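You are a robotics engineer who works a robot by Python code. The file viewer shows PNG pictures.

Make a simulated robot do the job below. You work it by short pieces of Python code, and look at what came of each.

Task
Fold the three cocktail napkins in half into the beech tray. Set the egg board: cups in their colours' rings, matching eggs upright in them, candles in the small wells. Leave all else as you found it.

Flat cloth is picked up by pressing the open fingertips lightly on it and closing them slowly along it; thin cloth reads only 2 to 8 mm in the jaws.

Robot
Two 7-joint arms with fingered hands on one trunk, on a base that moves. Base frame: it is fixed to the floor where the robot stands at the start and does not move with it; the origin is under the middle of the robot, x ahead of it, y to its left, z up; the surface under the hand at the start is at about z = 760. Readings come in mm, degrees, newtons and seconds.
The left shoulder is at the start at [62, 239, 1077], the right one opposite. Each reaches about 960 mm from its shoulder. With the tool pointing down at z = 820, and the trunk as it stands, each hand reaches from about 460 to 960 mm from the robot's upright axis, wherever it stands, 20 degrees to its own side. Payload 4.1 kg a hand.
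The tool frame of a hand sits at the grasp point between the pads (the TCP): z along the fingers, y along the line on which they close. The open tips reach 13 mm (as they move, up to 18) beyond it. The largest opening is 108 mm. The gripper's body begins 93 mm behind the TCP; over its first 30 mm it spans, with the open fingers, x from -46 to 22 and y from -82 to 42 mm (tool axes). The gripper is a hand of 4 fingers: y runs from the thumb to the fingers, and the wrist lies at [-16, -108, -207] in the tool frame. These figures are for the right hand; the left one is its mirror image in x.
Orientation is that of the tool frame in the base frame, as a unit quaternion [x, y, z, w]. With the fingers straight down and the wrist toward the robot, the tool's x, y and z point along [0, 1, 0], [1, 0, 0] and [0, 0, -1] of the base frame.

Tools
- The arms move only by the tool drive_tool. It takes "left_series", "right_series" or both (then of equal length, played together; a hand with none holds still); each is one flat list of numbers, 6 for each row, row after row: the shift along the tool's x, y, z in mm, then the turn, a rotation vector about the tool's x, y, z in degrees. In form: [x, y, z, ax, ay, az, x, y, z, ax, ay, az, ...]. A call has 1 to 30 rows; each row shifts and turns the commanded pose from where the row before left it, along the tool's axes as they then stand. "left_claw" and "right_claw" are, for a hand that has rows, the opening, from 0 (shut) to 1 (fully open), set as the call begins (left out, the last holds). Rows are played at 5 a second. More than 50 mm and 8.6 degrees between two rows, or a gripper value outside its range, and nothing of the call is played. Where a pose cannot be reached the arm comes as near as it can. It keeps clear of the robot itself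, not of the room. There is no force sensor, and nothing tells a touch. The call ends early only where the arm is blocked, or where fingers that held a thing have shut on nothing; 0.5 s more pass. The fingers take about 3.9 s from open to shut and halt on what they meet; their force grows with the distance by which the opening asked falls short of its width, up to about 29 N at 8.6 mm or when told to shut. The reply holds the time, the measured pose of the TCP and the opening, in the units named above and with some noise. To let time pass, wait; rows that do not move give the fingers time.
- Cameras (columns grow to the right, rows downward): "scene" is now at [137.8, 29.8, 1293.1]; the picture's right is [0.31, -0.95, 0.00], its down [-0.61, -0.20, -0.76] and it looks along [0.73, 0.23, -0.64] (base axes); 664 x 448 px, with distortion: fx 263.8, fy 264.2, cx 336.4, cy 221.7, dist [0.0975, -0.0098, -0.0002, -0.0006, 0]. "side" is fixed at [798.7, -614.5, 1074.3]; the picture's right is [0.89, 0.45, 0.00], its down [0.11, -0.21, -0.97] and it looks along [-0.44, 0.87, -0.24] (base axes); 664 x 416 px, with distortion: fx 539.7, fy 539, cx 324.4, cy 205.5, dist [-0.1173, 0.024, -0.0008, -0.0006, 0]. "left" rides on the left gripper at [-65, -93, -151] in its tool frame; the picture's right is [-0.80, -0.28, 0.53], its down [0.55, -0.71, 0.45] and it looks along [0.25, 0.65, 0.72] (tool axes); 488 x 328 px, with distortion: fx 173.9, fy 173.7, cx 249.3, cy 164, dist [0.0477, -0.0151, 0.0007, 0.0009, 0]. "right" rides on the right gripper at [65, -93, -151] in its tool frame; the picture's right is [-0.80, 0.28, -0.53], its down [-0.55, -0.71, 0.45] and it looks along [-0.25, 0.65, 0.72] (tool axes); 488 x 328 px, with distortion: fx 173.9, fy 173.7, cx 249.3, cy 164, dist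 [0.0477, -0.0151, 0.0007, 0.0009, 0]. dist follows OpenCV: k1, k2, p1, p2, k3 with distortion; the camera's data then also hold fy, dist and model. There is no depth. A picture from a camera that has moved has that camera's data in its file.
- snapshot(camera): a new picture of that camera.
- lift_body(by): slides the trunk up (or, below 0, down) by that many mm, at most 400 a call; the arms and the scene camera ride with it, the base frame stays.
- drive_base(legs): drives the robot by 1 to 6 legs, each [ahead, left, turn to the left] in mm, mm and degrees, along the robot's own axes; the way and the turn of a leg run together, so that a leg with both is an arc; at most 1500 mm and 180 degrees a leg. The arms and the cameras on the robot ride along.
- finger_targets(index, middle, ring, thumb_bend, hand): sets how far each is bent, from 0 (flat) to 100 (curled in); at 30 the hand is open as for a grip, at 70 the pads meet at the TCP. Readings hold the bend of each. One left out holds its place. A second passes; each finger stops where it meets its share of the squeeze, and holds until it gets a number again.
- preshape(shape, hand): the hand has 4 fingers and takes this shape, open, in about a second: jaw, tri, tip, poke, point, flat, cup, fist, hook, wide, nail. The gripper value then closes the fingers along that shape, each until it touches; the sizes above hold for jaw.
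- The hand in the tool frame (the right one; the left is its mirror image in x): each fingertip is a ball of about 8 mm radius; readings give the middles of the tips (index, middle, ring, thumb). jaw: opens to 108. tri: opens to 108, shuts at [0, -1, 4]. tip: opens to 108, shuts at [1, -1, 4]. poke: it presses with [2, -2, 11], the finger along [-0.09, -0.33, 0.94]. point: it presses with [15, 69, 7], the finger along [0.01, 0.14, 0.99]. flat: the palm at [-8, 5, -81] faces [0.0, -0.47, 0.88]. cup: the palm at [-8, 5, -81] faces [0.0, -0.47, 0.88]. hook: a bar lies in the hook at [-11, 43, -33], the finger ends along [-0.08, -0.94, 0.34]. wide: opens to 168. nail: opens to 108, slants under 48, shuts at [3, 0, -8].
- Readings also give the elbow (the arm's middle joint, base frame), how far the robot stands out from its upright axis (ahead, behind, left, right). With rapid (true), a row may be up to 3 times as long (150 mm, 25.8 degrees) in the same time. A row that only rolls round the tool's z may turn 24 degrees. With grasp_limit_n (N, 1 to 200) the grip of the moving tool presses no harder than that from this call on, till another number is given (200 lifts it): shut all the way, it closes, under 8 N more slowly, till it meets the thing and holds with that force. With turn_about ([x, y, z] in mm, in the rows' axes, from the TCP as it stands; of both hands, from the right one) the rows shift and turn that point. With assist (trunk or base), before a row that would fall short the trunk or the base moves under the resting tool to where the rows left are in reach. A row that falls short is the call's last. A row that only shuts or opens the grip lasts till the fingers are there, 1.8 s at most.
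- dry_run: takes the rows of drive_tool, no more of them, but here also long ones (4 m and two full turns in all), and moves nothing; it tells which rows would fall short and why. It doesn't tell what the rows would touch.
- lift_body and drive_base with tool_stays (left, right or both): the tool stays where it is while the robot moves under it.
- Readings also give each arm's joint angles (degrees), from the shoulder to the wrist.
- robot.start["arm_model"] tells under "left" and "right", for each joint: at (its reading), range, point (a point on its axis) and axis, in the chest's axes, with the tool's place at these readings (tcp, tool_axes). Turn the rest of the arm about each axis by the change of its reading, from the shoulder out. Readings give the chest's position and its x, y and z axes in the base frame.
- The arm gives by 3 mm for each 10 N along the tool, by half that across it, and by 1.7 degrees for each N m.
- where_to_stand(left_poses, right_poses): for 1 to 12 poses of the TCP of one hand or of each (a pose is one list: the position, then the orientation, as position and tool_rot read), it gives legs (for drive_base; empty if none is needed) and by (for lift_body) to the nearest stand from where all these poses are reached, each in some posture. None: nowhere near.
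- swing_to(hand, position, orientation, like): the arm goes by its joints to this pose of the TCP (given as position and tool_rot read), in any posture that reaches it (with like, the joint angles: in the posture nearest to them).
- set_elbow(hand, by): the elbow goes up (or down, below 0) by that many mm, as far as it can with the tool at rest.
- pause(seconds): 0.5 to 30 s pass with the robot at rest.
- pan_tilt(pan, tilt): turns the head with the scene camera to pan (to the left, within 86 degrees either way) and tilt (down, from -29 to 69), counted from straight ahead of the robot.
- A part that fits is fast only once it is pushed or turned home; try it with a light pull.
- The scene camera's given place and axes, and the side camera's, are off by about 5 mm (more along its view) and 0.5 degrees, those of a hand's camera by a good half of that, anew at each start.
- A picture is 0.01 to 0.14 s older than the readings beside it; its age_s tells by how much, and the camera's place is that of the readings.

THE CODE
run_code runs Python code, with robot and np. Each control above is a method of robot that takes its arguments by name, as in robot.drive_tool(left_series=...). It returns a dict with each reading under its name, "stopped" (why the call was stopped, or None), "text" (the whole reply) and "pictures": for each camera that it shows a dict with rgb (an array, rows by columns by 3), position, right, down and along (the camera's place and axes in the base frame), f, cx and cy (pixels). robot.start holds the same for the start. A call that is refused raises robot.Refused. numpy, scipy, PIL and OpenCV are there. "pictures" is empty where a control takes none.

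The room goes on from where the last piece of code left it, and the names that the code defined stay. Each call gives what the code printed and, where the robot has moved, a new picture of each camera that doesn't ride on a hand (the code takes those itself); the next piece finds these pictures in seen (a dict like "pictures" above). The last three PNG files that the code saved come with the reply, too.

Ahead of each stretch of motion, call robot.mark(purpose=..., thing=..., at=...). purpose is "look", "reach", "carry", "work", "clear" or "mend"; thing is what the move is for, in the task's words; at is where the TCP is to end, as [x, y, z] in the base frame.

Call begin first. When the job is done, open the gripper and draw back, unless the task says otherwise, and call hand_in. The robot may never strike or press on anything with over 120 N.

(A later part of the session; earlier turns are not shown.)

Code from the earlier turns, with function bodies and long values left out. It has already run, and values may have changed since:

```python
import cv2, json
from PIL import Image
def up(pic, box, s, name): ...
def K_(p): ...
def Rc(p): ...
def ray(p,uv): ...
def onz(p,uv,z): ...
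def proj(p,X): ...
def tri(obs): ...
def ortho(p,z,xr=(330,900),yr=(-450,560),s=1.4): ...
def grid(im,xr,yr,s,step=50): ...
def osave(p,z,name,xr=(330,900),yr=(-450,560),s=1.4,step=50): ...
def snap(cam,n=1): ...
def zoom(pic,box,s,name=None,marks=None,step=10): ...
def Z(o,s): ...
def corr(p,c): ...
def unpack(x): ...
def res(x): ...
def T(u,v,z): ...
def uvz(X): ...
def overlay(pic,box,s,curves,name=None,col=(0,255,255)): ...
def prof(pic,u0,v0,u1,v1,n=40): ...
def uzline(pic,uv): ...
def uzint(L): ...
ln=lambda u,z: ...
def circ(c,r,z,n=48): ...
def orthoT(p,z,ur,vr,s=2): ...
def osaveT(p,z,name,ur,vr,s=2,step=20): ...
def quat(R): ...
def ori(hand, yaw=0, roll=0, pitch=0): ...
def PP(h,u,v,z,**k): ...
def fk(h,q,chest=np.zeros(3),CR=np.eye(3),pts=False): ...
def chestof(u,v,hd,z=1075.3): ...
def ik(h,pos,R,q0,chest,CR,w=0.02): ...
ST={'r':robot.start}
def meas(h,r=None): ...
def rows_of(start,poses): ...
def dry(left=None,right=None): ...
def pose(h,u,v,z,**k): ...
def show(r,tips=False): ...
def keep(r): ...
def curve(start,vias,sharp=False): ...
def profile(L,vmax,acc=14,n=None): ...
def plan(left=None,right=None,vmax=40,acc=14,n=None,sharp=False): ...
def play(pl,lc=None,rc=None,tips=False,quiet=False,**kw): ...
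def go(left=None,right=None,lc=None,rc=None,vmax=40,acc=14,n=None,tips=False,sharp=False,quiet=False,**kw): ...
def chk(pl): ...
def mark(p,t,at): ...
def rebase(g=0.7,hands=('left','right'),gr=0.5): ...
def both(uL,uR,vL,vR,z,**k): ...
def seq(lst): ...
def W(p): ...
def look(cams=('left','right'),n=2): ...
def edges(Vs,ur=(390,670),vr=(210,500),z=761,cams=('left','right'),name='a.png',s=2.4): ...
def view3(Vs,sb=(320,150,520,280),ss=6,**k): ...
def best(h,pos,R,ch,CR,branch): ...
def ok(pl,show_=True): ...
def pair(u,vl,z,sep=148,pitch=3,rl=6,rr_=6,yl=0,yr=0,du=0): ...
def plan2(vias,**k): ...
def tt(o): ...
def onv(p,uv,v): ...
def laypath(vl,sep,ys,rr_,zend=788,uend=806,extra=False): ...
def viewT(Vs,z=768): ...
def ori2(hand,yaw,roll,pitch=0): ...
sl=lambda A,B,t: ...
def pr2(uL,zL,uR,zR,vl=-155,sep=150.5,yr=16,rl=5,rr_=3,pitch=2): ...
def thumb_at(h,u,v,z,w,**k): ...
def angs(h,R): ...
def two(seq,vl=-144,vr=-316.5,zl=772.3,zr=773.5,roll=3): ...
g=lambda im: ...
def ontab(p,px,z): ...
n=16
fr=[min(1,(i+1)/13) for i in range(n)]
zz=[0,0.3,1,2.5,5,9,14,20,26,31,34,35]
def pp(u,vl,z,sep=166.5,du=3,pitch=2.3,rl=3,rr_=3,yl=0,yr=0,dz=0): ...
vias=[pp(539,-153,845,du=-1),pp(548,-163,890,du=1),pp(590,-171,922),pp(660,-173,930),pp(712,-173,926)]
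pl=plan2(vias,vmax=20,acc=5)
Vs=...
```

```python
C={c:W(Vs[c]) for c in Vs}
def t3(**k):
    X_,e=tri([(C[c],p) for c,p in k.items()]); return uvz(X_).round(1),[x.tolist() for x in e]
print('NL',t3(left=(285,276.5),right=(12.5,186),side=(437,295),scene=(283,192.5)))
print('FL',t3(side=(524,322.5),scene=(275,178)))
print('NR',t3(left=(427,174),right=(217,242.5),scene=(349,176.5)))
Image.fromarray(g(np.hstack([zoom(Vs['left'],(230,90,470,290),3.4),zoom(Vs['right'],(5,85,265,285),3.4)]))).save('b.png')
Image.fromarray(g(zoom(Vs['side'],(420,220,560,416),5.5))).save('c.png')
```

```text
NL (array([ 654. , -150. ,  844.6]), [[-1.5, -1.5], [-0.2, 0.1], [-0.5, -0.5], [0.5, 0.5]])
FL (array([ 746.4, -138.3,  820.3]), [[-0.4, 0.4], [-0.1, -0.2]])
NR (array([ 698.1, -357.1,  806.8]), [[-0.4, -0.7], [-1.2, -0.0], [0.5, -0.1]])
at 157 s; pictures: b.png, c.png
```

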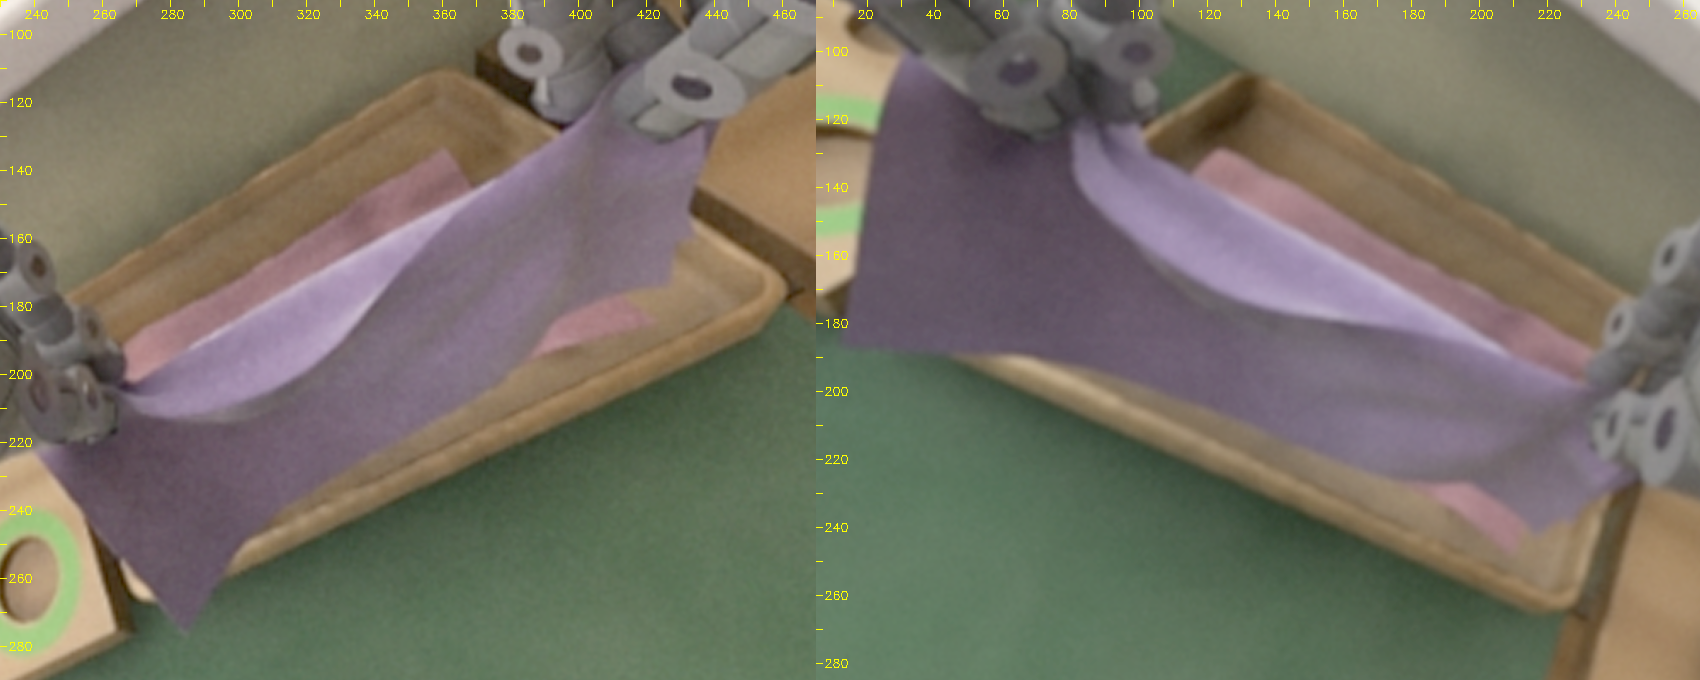

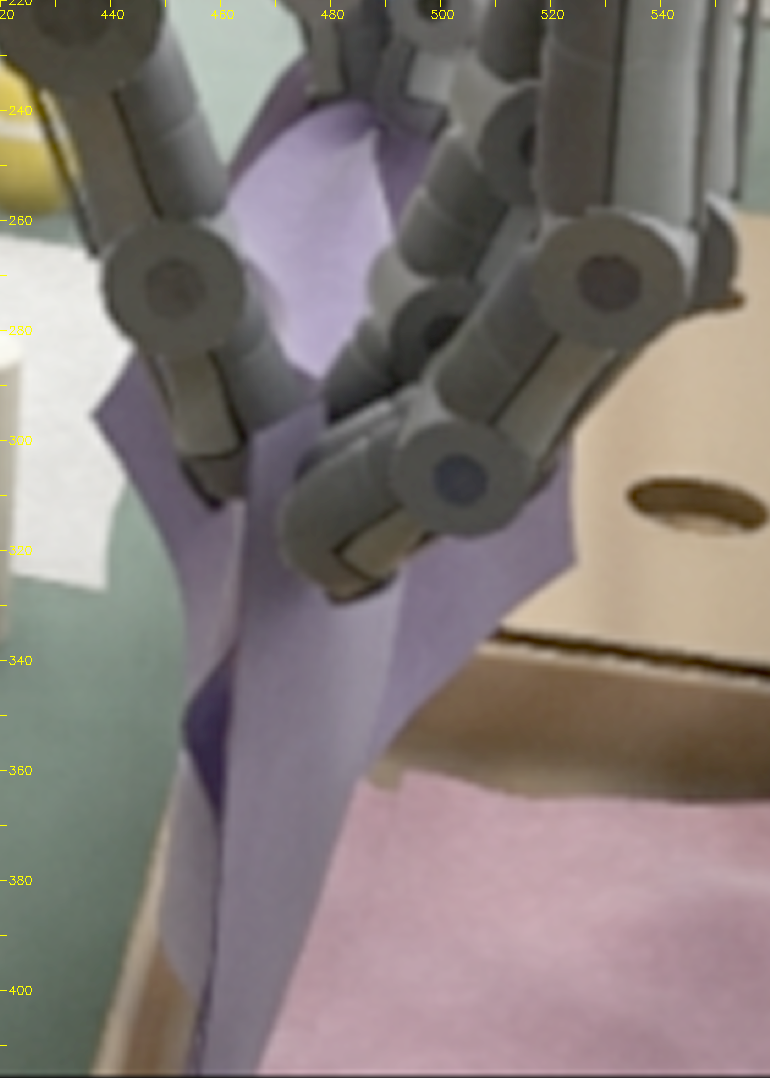

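```python
Vs=look(('left','right','scene','side'),6); C={c:W(Vs[c]) for c in Vs}
Image.fromarray(g(np.hstack([zoom(Vs['left'],(385,100,455,190),9),zoom(Vs['right'],(190,170,270,260),9)]))).save('b.png')
Image.fromarray(g(np.hstack([zoom(Vs['left'],(220,160,310,250),9),zoom(Vs['right'],(15,75,115,165),9)]))).save('c.png')
Image.fromarray(g(zoom(Vs['scene'],(325,130,365,190),16))).save('a.png')
for z in(800,810,820,830): print(z,uvz(onz(C['left'],(434,159),z)).round(1),proj(C['right'],onz(C['left'],(434,159),z)).round(1),proj(C['scene'],onz(C['left'],(434,159),z)).round(1),proj(C['side'],onz(C['left'],(434,159),z)).round(1))
```

```text
800 [ 712.  -379.7  800. ] [229.9 240.7] [354.7 173.5] [460.6 488.4]
810 [ 708.4 -374.3  810. ] [228.9 240.2] [353.7 172.2] [457.7 470.5]
820 [ 704.8 -368.9  820. ] [227.8 239.7] [352.6 170.9] [454.8 452.7]
830 [ 701.3 -363.5  830. ] [226.6 239.1] [351.4 169.5] [451.9 435.1]
at 157 s; pictures: b.png, c.png, a.png
```

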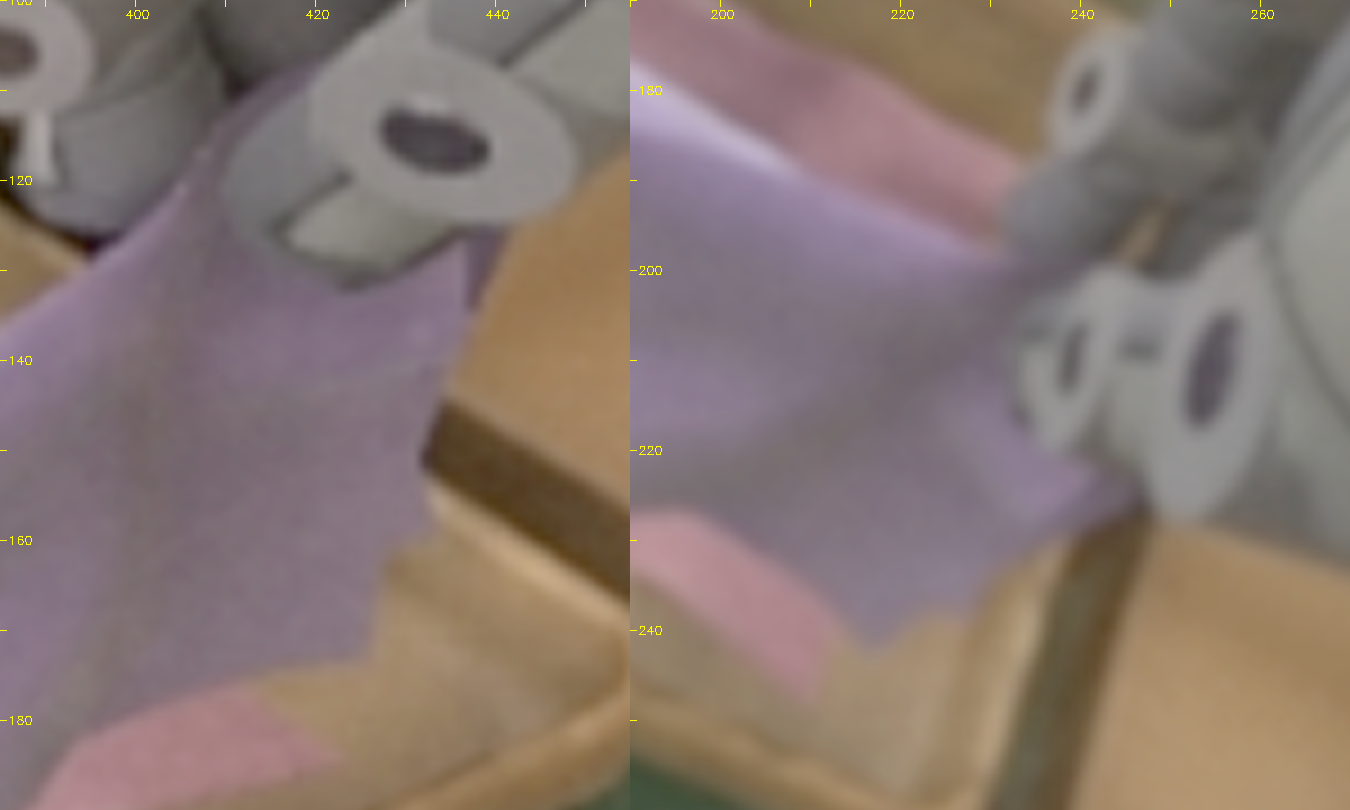

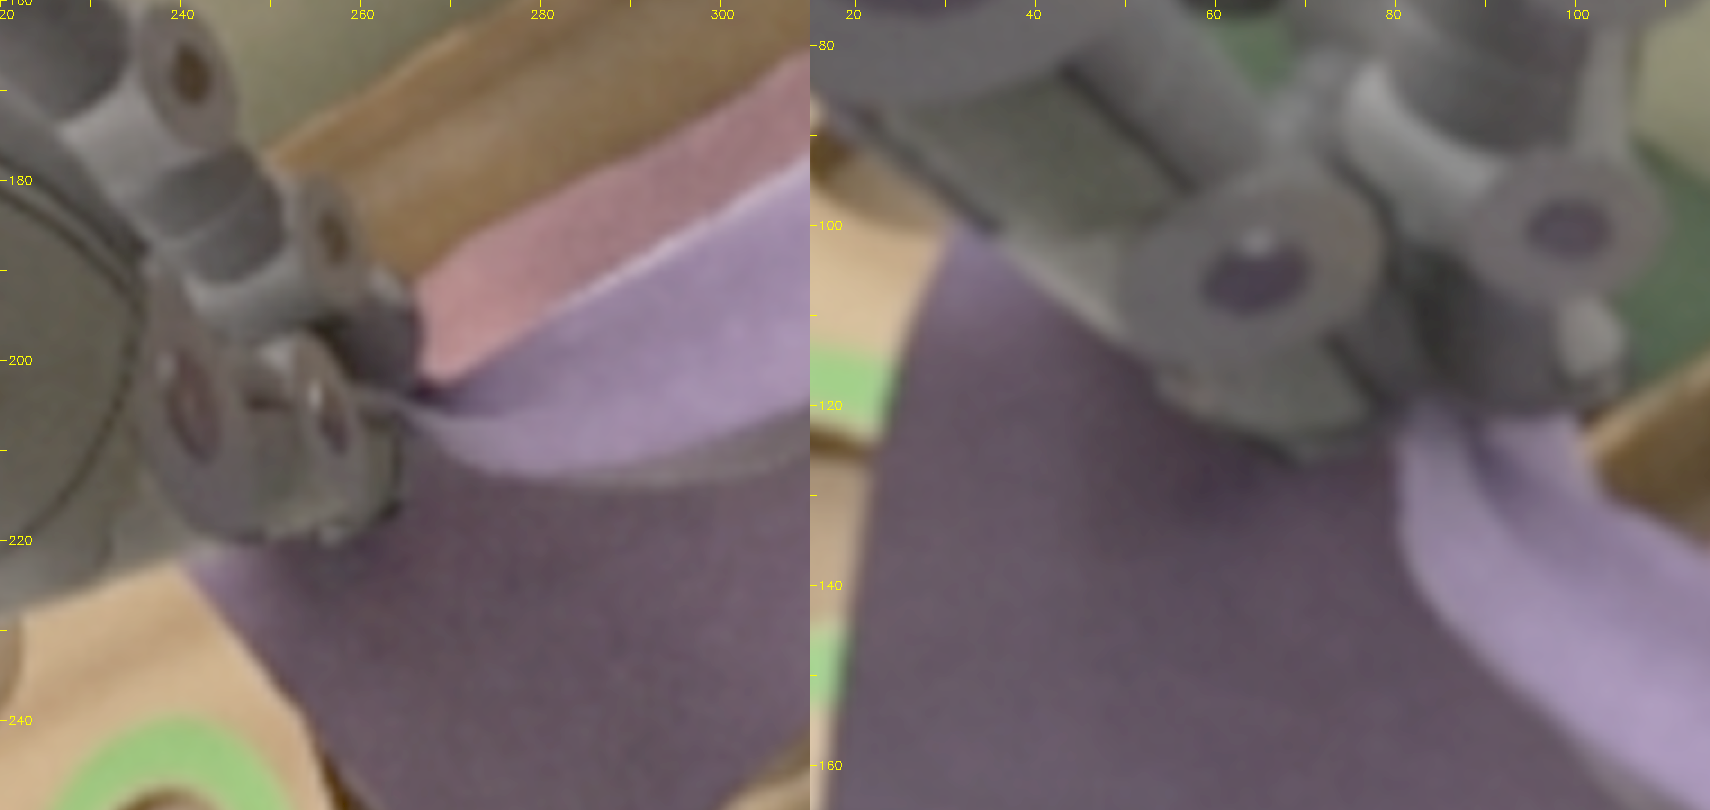

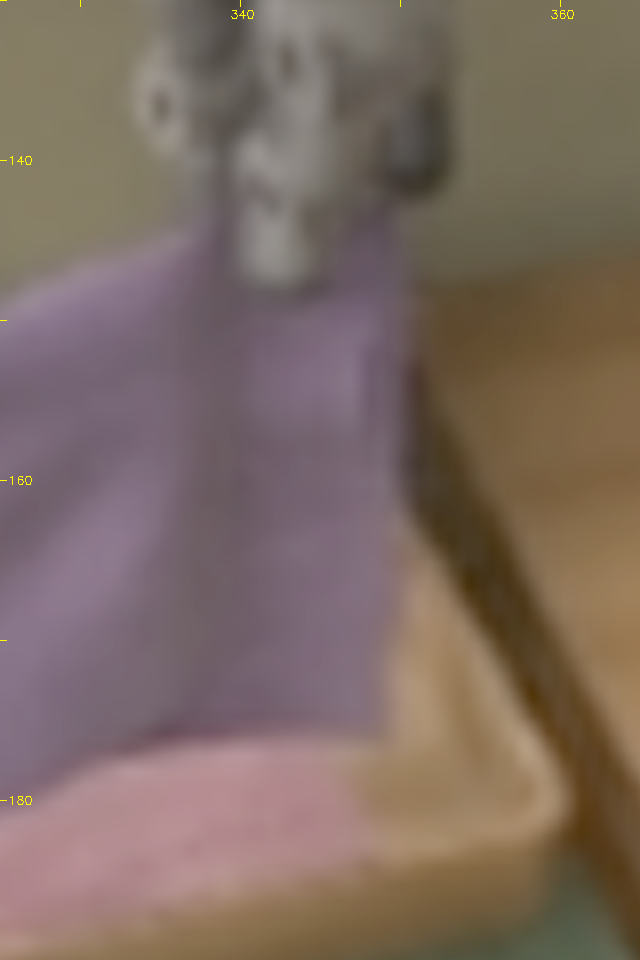

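```python
show(ST['r'])
def pdist(P,poly):
    poly=np.array(poly,float); best=1e9
    for A_,B_ in zip(poly[:-1],poly[1:]):
        t_=np.clip((P-A_)@(B_-A_)/((B_-A_)@(B_-A_)),0,1); best=min(best,np.linalg.norm(P-A_-t_*(B_-A_)))
    return best
EL=[(285,276.5),(298,252),(320,239),(350,219.5),(380,195),(393,182),(400,178.5),(413,175),(426,173.5)]
ER=[(12.5,186),(45,187.5),(75,190),(100,196),(140,213),(170,226),(185,227),(198,227.5),(210,235),(217,243)]
for px in[(283,192.5),(290,189.2),(300,187),(315,183.7),(325,180.7),(335,176.7),(342,176)]:
    zs=np.arange(790,860,1.); e=[pdist(proj(C['left'],onz(C['scene'],px,z)),EL)**2+pdist(proj(C['right'],onz(C['scene'],px,z)),ER)**2 for z in zs]
    z=zs[int(np.argmin(e))]; print(px,uvz(onz(C['scene'],px,z)).round(0),round(min(e)**.5,1))
print('near right',t3(left=(433.5,158.5),right=(227.5,237.5),scene=(350,167)))
for px in[(524,322.5),(510,335),(498,347),(488,358),(482,370),(474,395),(467,415)]:
    print(px,[uvz(onz(C['side'],px,z)).round(0).tolist() for z in(805,815)])
print('right top',onv(C['side'],(465,299),-360).round(1),'left top',onv(C['side'],(477,232),-136).round(1))
```

```text
left uvz [ 712.32 -173.01  925.9 ] err [ 0.32 -0.01 -0.1 ] rot [-0.2   0.03  0.02] w 0.0 bend [70.0, 71.0, 72.0, 70.0] elbow [ 456.  158. 1049.] q [ 66.  20. -62.  94.  31. -88.  78.]
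right uvz [ 714.55 -339.25  925.3 ] err [-0.45  0.25 -0.7 ] rot [-0.29 -0.04  0.22] w 0.0 bend [71.0, 72.0, 72.0, 65.0] elbow [ 365. -603. 1085.] q [  54.   55.  -40.   94. -130.   72. -137.]
t 156.1 base [16.7, -113.7, 6.0] chest [25.4, -109.2, 1171.9]
(283, 192.5) [ 655. -149.  846.] 4.2
(290, 189.2) [ 665. -170.  842.] 0.4
(300, 187) [ 677. -199.  830.] 3.8
(315, 183.7) [ 683. -245.  824.] 2.0
(325, 180.7) [ 688. -276.  822.] 1.6
(335, 176.7) [ 698. -310.  819.] 1.2
(342, 176) [ 705. -335.  809.] 0.5
near right (array([ 698.3, -357.9,  843.3]), [[0.4, -1.3], [-1.2, -0.1], [0.2, 0.1]])
(524, 322.5) [[748.0, -104.0, 805.0], [747.0, -126.0, 815.0]]
(510, 335) [[734.0, -140.0, 805.0], [734.0, -161.0, 815.0]]
(498, 347) [[723.0, -172.0, 805.0], [723.0, -191.0, 815.0]]
(488, 358) [[715.0, -198.0, 805.0], [716.0, -217.0, 815.0]]
(482, 370) [[712.0, -223.0, 805.0], [712.0, -241.0, 815.0]]
(474, 395) [[709.0, -268.0, 805.0], [709.0, -284.0, 815.0]]
(467, 415) [[706.0, -299.0, 805.0], [707.0, -314.0, 815.0]]
right top [ 701.8 -360.   932.2] left top [ 690.3 -136.   914.3]
at 157 s; pictures: none, as the robot has not moved
```

```python
def pq(uL,zL,uR,zR,pitch=2.3,vl=-173,sep=166.0,**k):
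    return pp(uL,vl,zL,sep=sep,du=uR-uL,dz=zR-zL,pitch=pitch,**k)
vias=[pq(675,920,685,921),pq(643,900,662,903),pq(642,882,662,888),pq(668,876,682,883,3),pq(720,868,726,875,5),pq(762,859,767,865,8)]
pl=plan2(vias,vmax=16,acc=5); print(len(pl['left']))
if ok(pl):
    mark('carry','purple napkin',vias[-1][1][0])
    r=play(pl,tips=True)
    Vs=look(('left','right','scene','side'),3); viewT(Vs,770)
```

```text
17
left uvz [ 762.34 -173.54  858.7 ] err [ 0.34 -0.54 -0.3 ] rot [-0.1  -0.04 -0.04] w 0.0 bend [70.0, 71.0, 72.0, 70.0] elbow [ 447.  145. 1025.] q [ 64.  17. -68.  81.  22. -74.  80.]
   tips [[-9.7, 1.0, 3.4], [8.6, 2.3, 5.3], [28.4, 0.4, 1.1], [-0.4, -8.8, 5.0]] 
   -> [[763.8, -183.4, 856.0], [765.4, -165.2, 853.3], [762.9, -145.2, 856.1], [754.3, -174.3, 852.5]]
right uvz [ 766.57 -337.98  864.2 ] err [-0.43  1.02 -0.8 ] rot [-0.18  0.21  0.3 ] w 0.0 bend [71.0, 72.0, 72.0, 65.0] elbow [ 373. -580. 1053.] q [  52.   49.  -42.   84. -137.   60. -138.]
   tips [[8.5, -0.1, 3.2], [-9.6, -0.4, 4.8], [-27.4, 0.0, 0.3], [0.2, -14.7, 3.5]] 
   -> [[766.9, -329.3, 861.4], [766.9, -347.3, 858.9], [766.7, -365.3, 862.6], [752.5, -337.6, 858.8]]
t 160.5 base [16.7, -113.7, 6.0] chest [25.5, -109.3, 1171.0]
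at 161 s; pictures: scene, side, b.png, c.png, a.png
```

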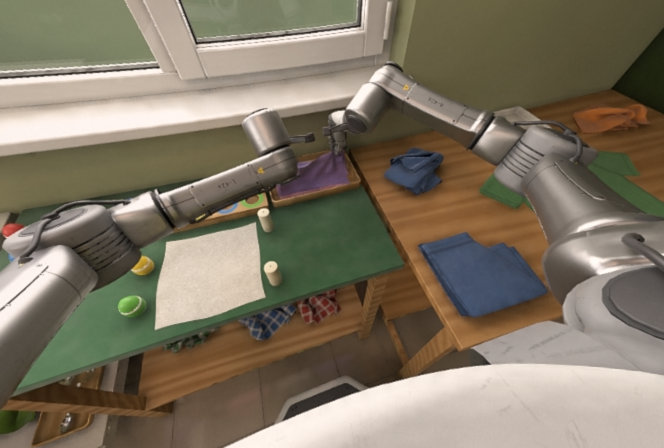

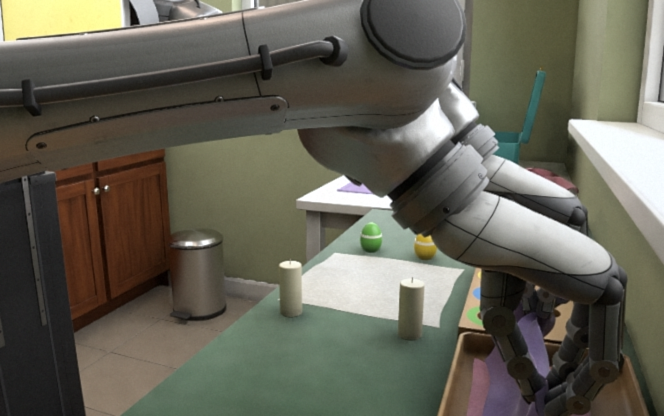

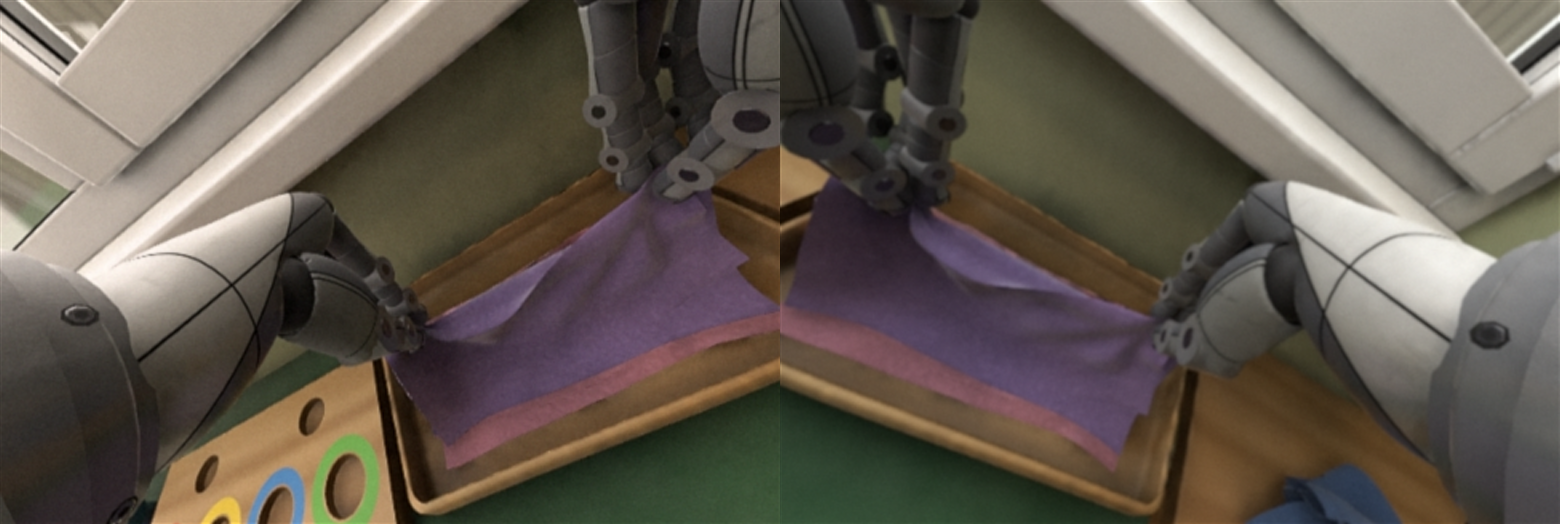

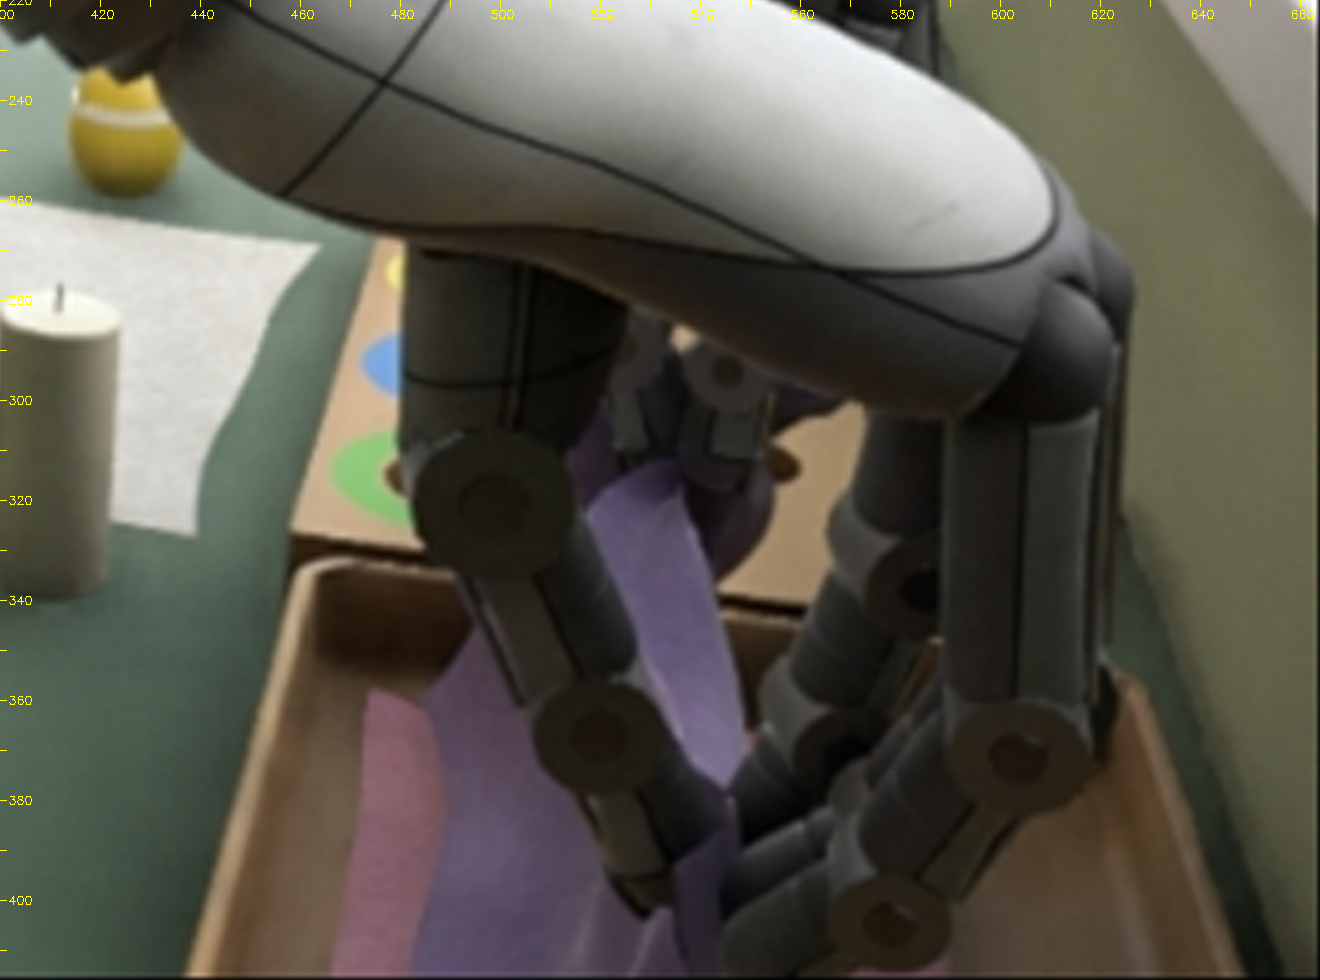

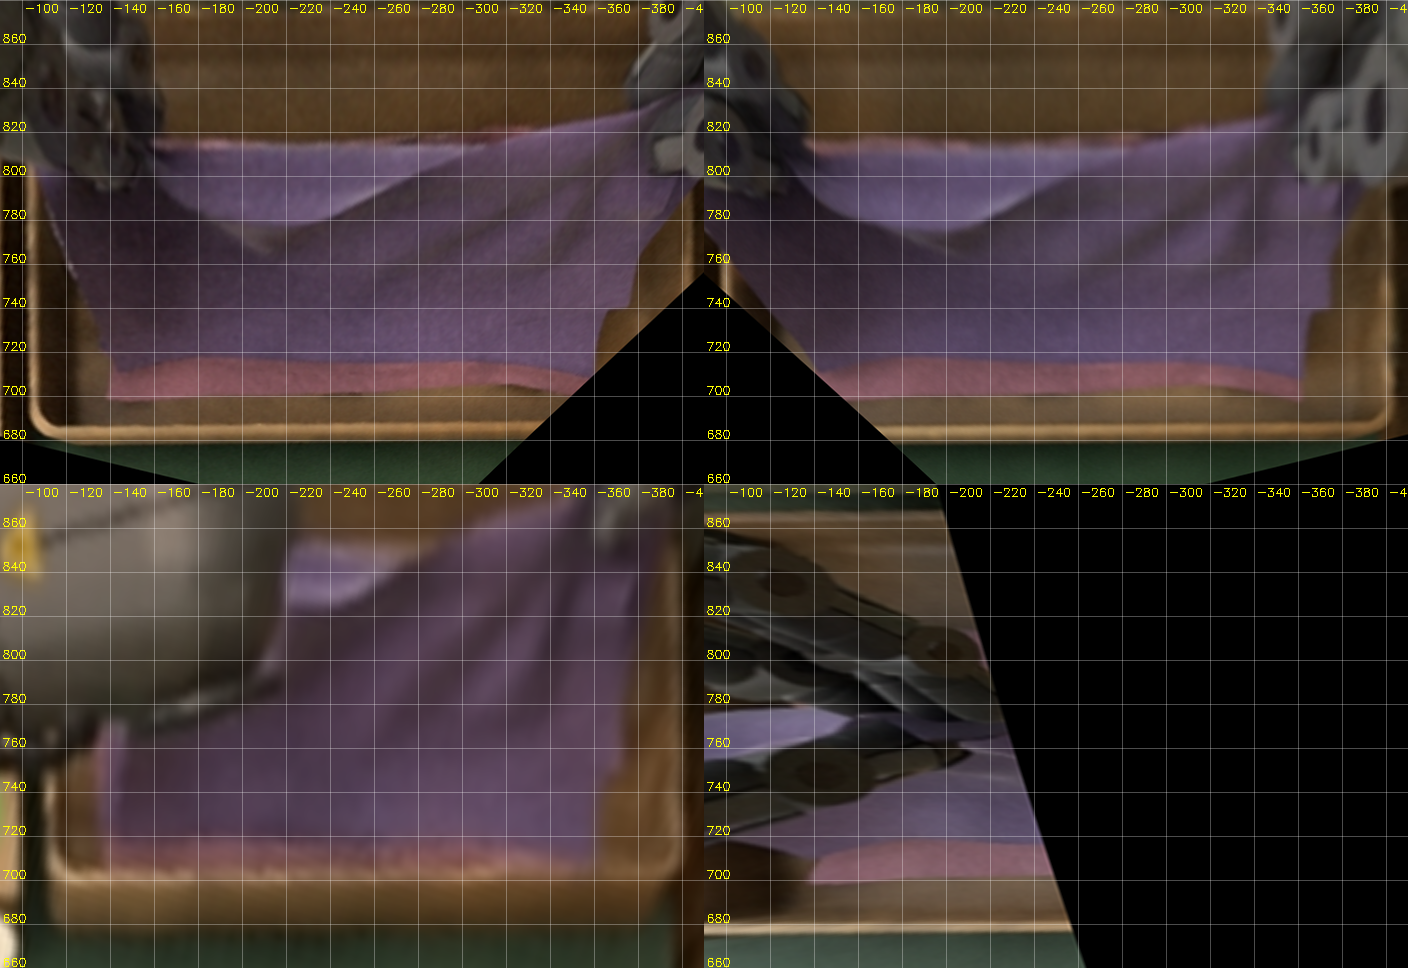

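```python
def hp(im,gain=5,sig=6):
    f=im.astype(float); bl=cv2.GaussianBlur(f,(0,0),sig); d=cv2.GaussianBlur(f,(0,0),1.2)-bl
    return np.clip(1.5*bl+gain*d,0,255).astype(np.uint8)
def tray_hp(Vs,z=770,cams=('left','right'),ur=(690,850),vr=(-390,-110),s=3.6,name='a.png'):
    ims=[grid(hp(orthoT(W(Vs[c]),z,ur,vr,s)),ur,vr,s,20) for c in cams]
    Image.fromarray(np.vstack(ims)).save(name)
Vs=look(('left','right','scene'),8); tray_hp(Vs)
Image.fromarray(hp(np.hstack([zoom(Vs['left'],(230,100,488,300),3.2,step=0),zoom(Vs['right'],(0,100,260,300),3.2,step=0)]))).save('b.png')
```

```text
at 161 s; pictures: a.png, b.png
```

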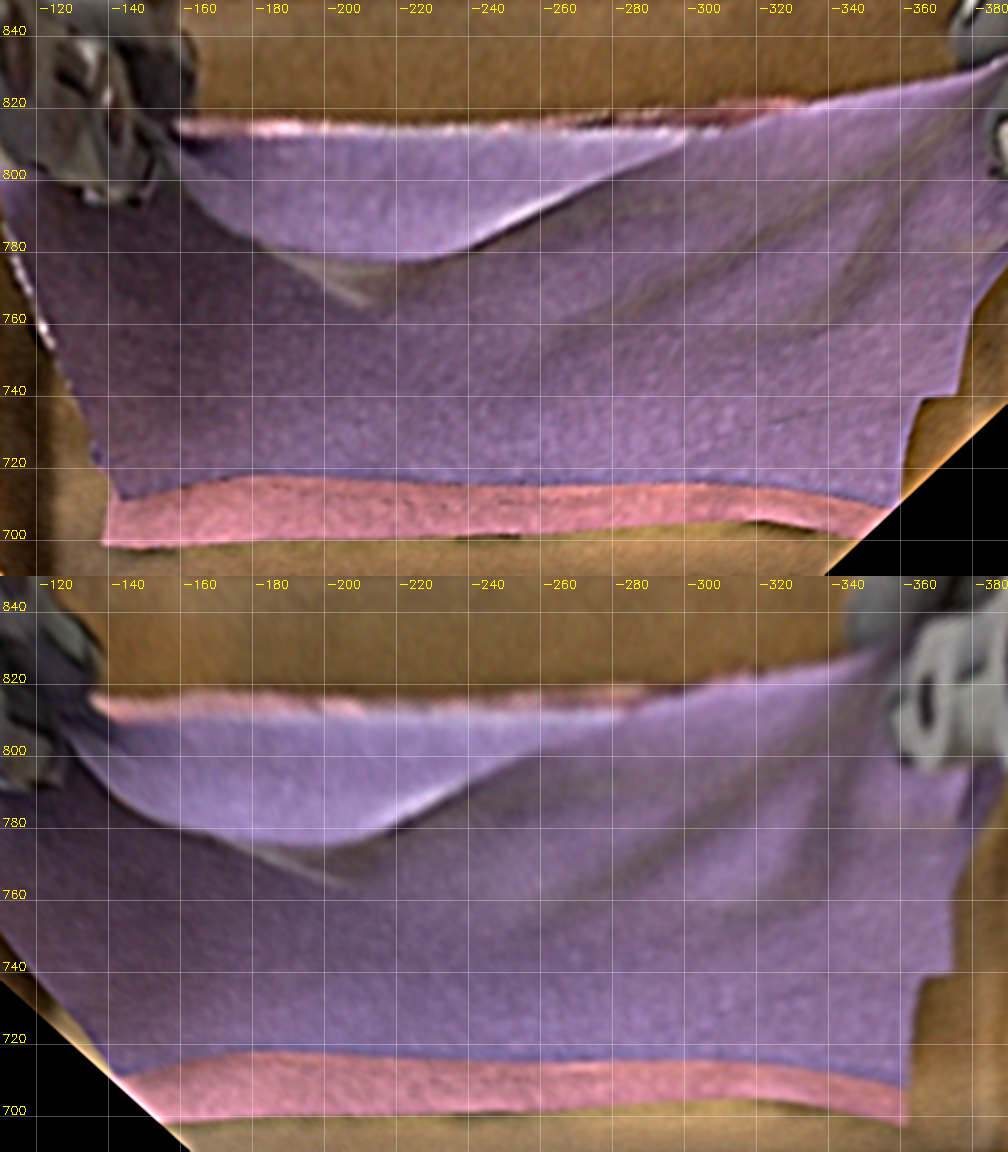

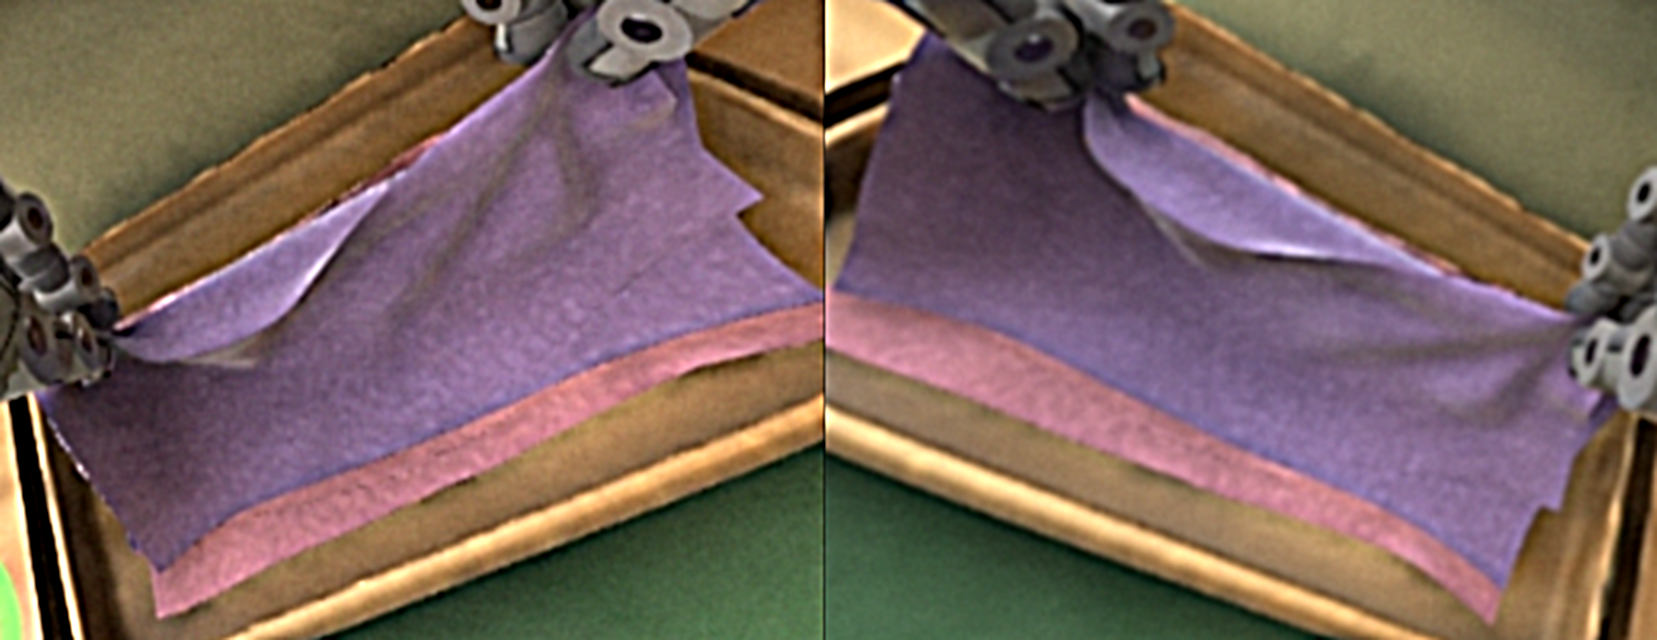

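```python
vias=[pq(754,858,748,864,6),pq(746,855,728,859,4)]
pl=plan2(vias,vmax=10,acc=4); print(len(pl['left']))
if ok(pl):
    mark('work','purple napkin: bring the edges together',vias[-1][1][0])
    r=play(pl)
    Vs=look(('left','right','scene','side'),6); tray_hp(Vs,ur=(680,840))
    Image.fromarray(hp(np.hstack([zoom(Vs['left'],(230,100,488,300),3.2,step=0),zoom(Vs['right'],(0,100,260,300),3.2,step=0)]),3)).save('b.png'); zoom(Vs['side'],(420,260,664,416),5,'c.png')
```

```text
7
left uvz [ 746.6  -173.09  854.6 ] err [ 0.6  -0.09 -0.4 ] rot [ 0.09 -0.31  0.15] w 0.0 bend [70.0, 71.0, 72.0, 70.0] elbow [ 447.  147. 1025.] q [ 64.  17. -67.  82.  25. -77.  79.]
right uvz [ 727.57 -338.81  858.5 ] err [-0.43  0.19 -0.5 ] rot [-0.14 -0.21  0.1 ] w 0.0 bend [71.0, 72.0, 72.0, 65.0] elbow [ 359. -595. 1051.] q [  49.   52.  -42.   90. -136.   65. -136.]
t 162.5 base [16.7, -113.7, 6.0] chest [25.4, -109.3, 1172.0]
at 163 s; pictures: scene, side, a.png, b.png, c.png
```

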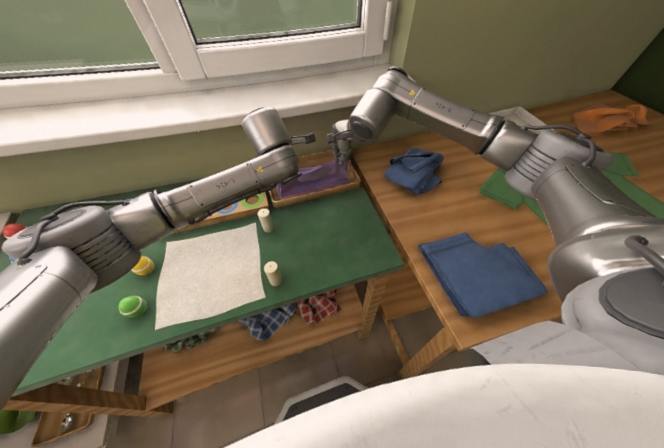

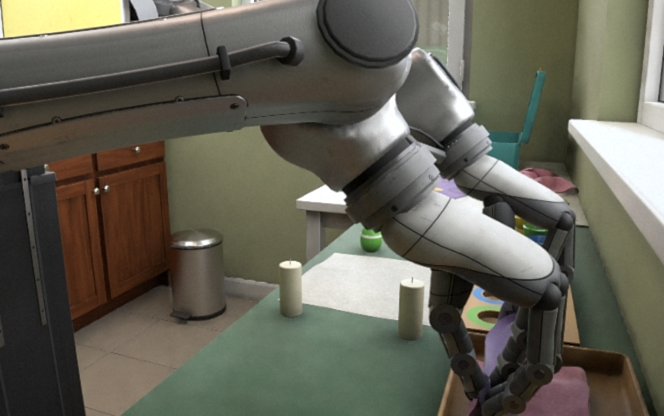

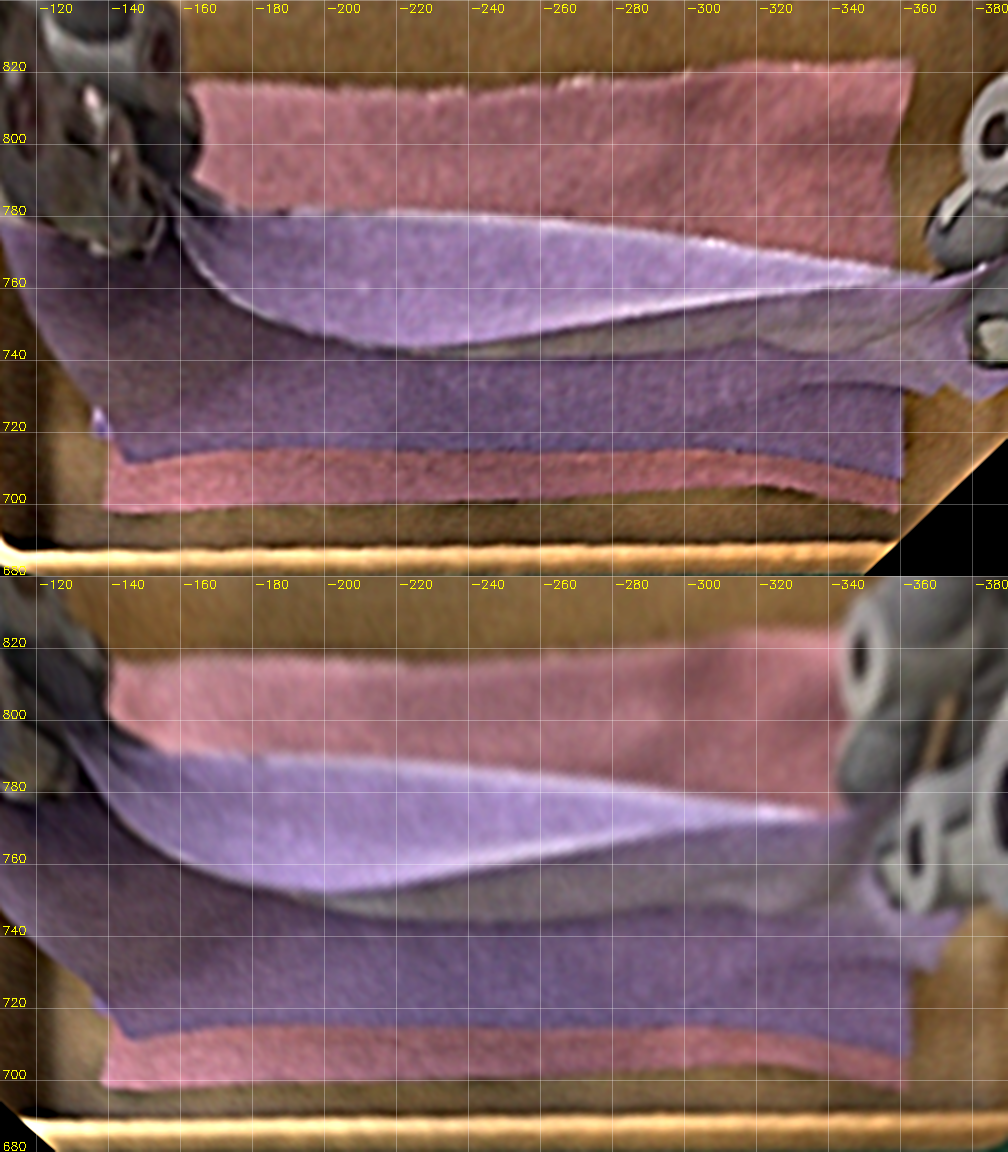

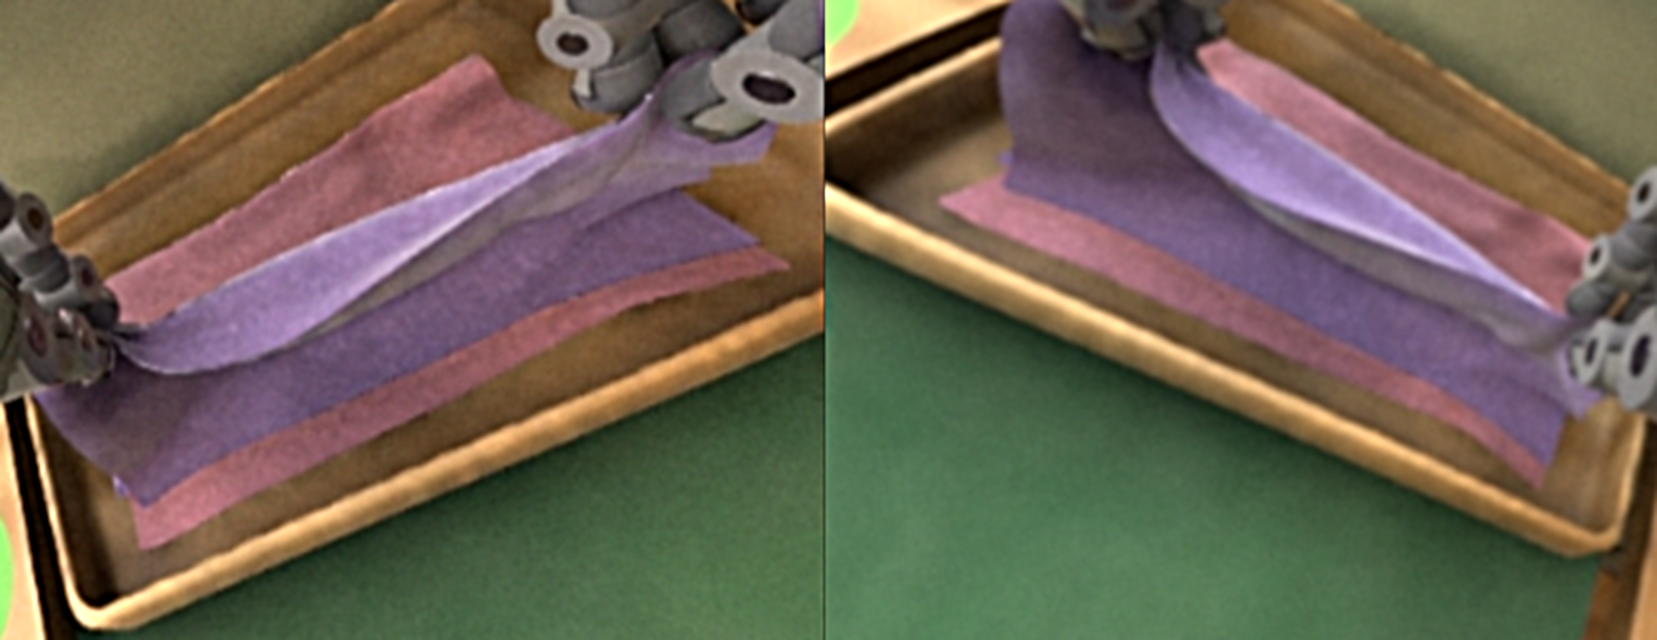

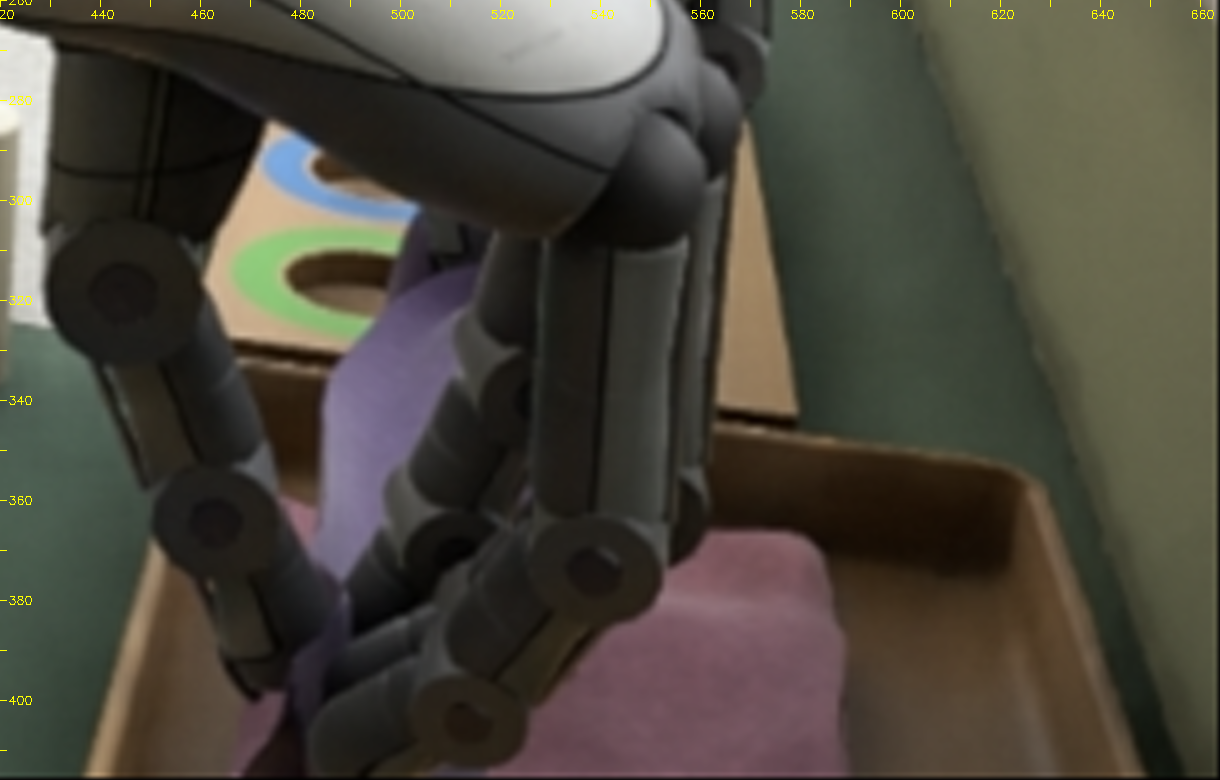

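```python
vias=[pq(745,856,724,872,4),pq(744,855,715,868,4),pq(744,852,714,850,4)]
pl=plan2(vias,vmax=9,acc=4); print(len(pl['left']))
if ok(pl):
    mark('work','purple napkin: bring the edges together',vias[-1][1][0])
    r=play(pl)
    Vs=look(('left','right','scene','side'),6); tray_hp(Vs,ur=(680,840))
    Image.fromarray(hp(np.hstack([zoom(Vs['left'],(230,100,488,300),3.2,step=0),zoom(Vs['right'],(0,100,260,300),3.2,step=0)]),3)).save('b.png'); zoom(Vs['scene'],(255,120,385,220),10,'c.png')
```

```text
7
left uvz [ 744.68 -173.19  851.7 ] err [ 0.68 -0.19 -0.3 ] rot [ 0.09 -0.31  0.15] w 0.0 bend [70.0, 71.0, 72.0, 70.0] elbow [ 445.  147. 1022.] q [ 63.  17. -67.  83.  25. -77.  79.]
right uvz [ 713.54 -338.34  849.4 ] err [-0.46  0.66 -0.6 ] rot [-0.14 -0.21  0.1 ] w 0.0 bend [71.0, 72.0, 72.0, 65.0] elbow [ 351. -601. 1048.] q [  48.   53.  -42.   93. -137.   65. -134.]
t 164.4 base [16.7, -113.7, 6.0] chest [25.3, -109.3, 1172.0]
at 165 s; pictures: scene, side, a.png, b.png, c.png
```

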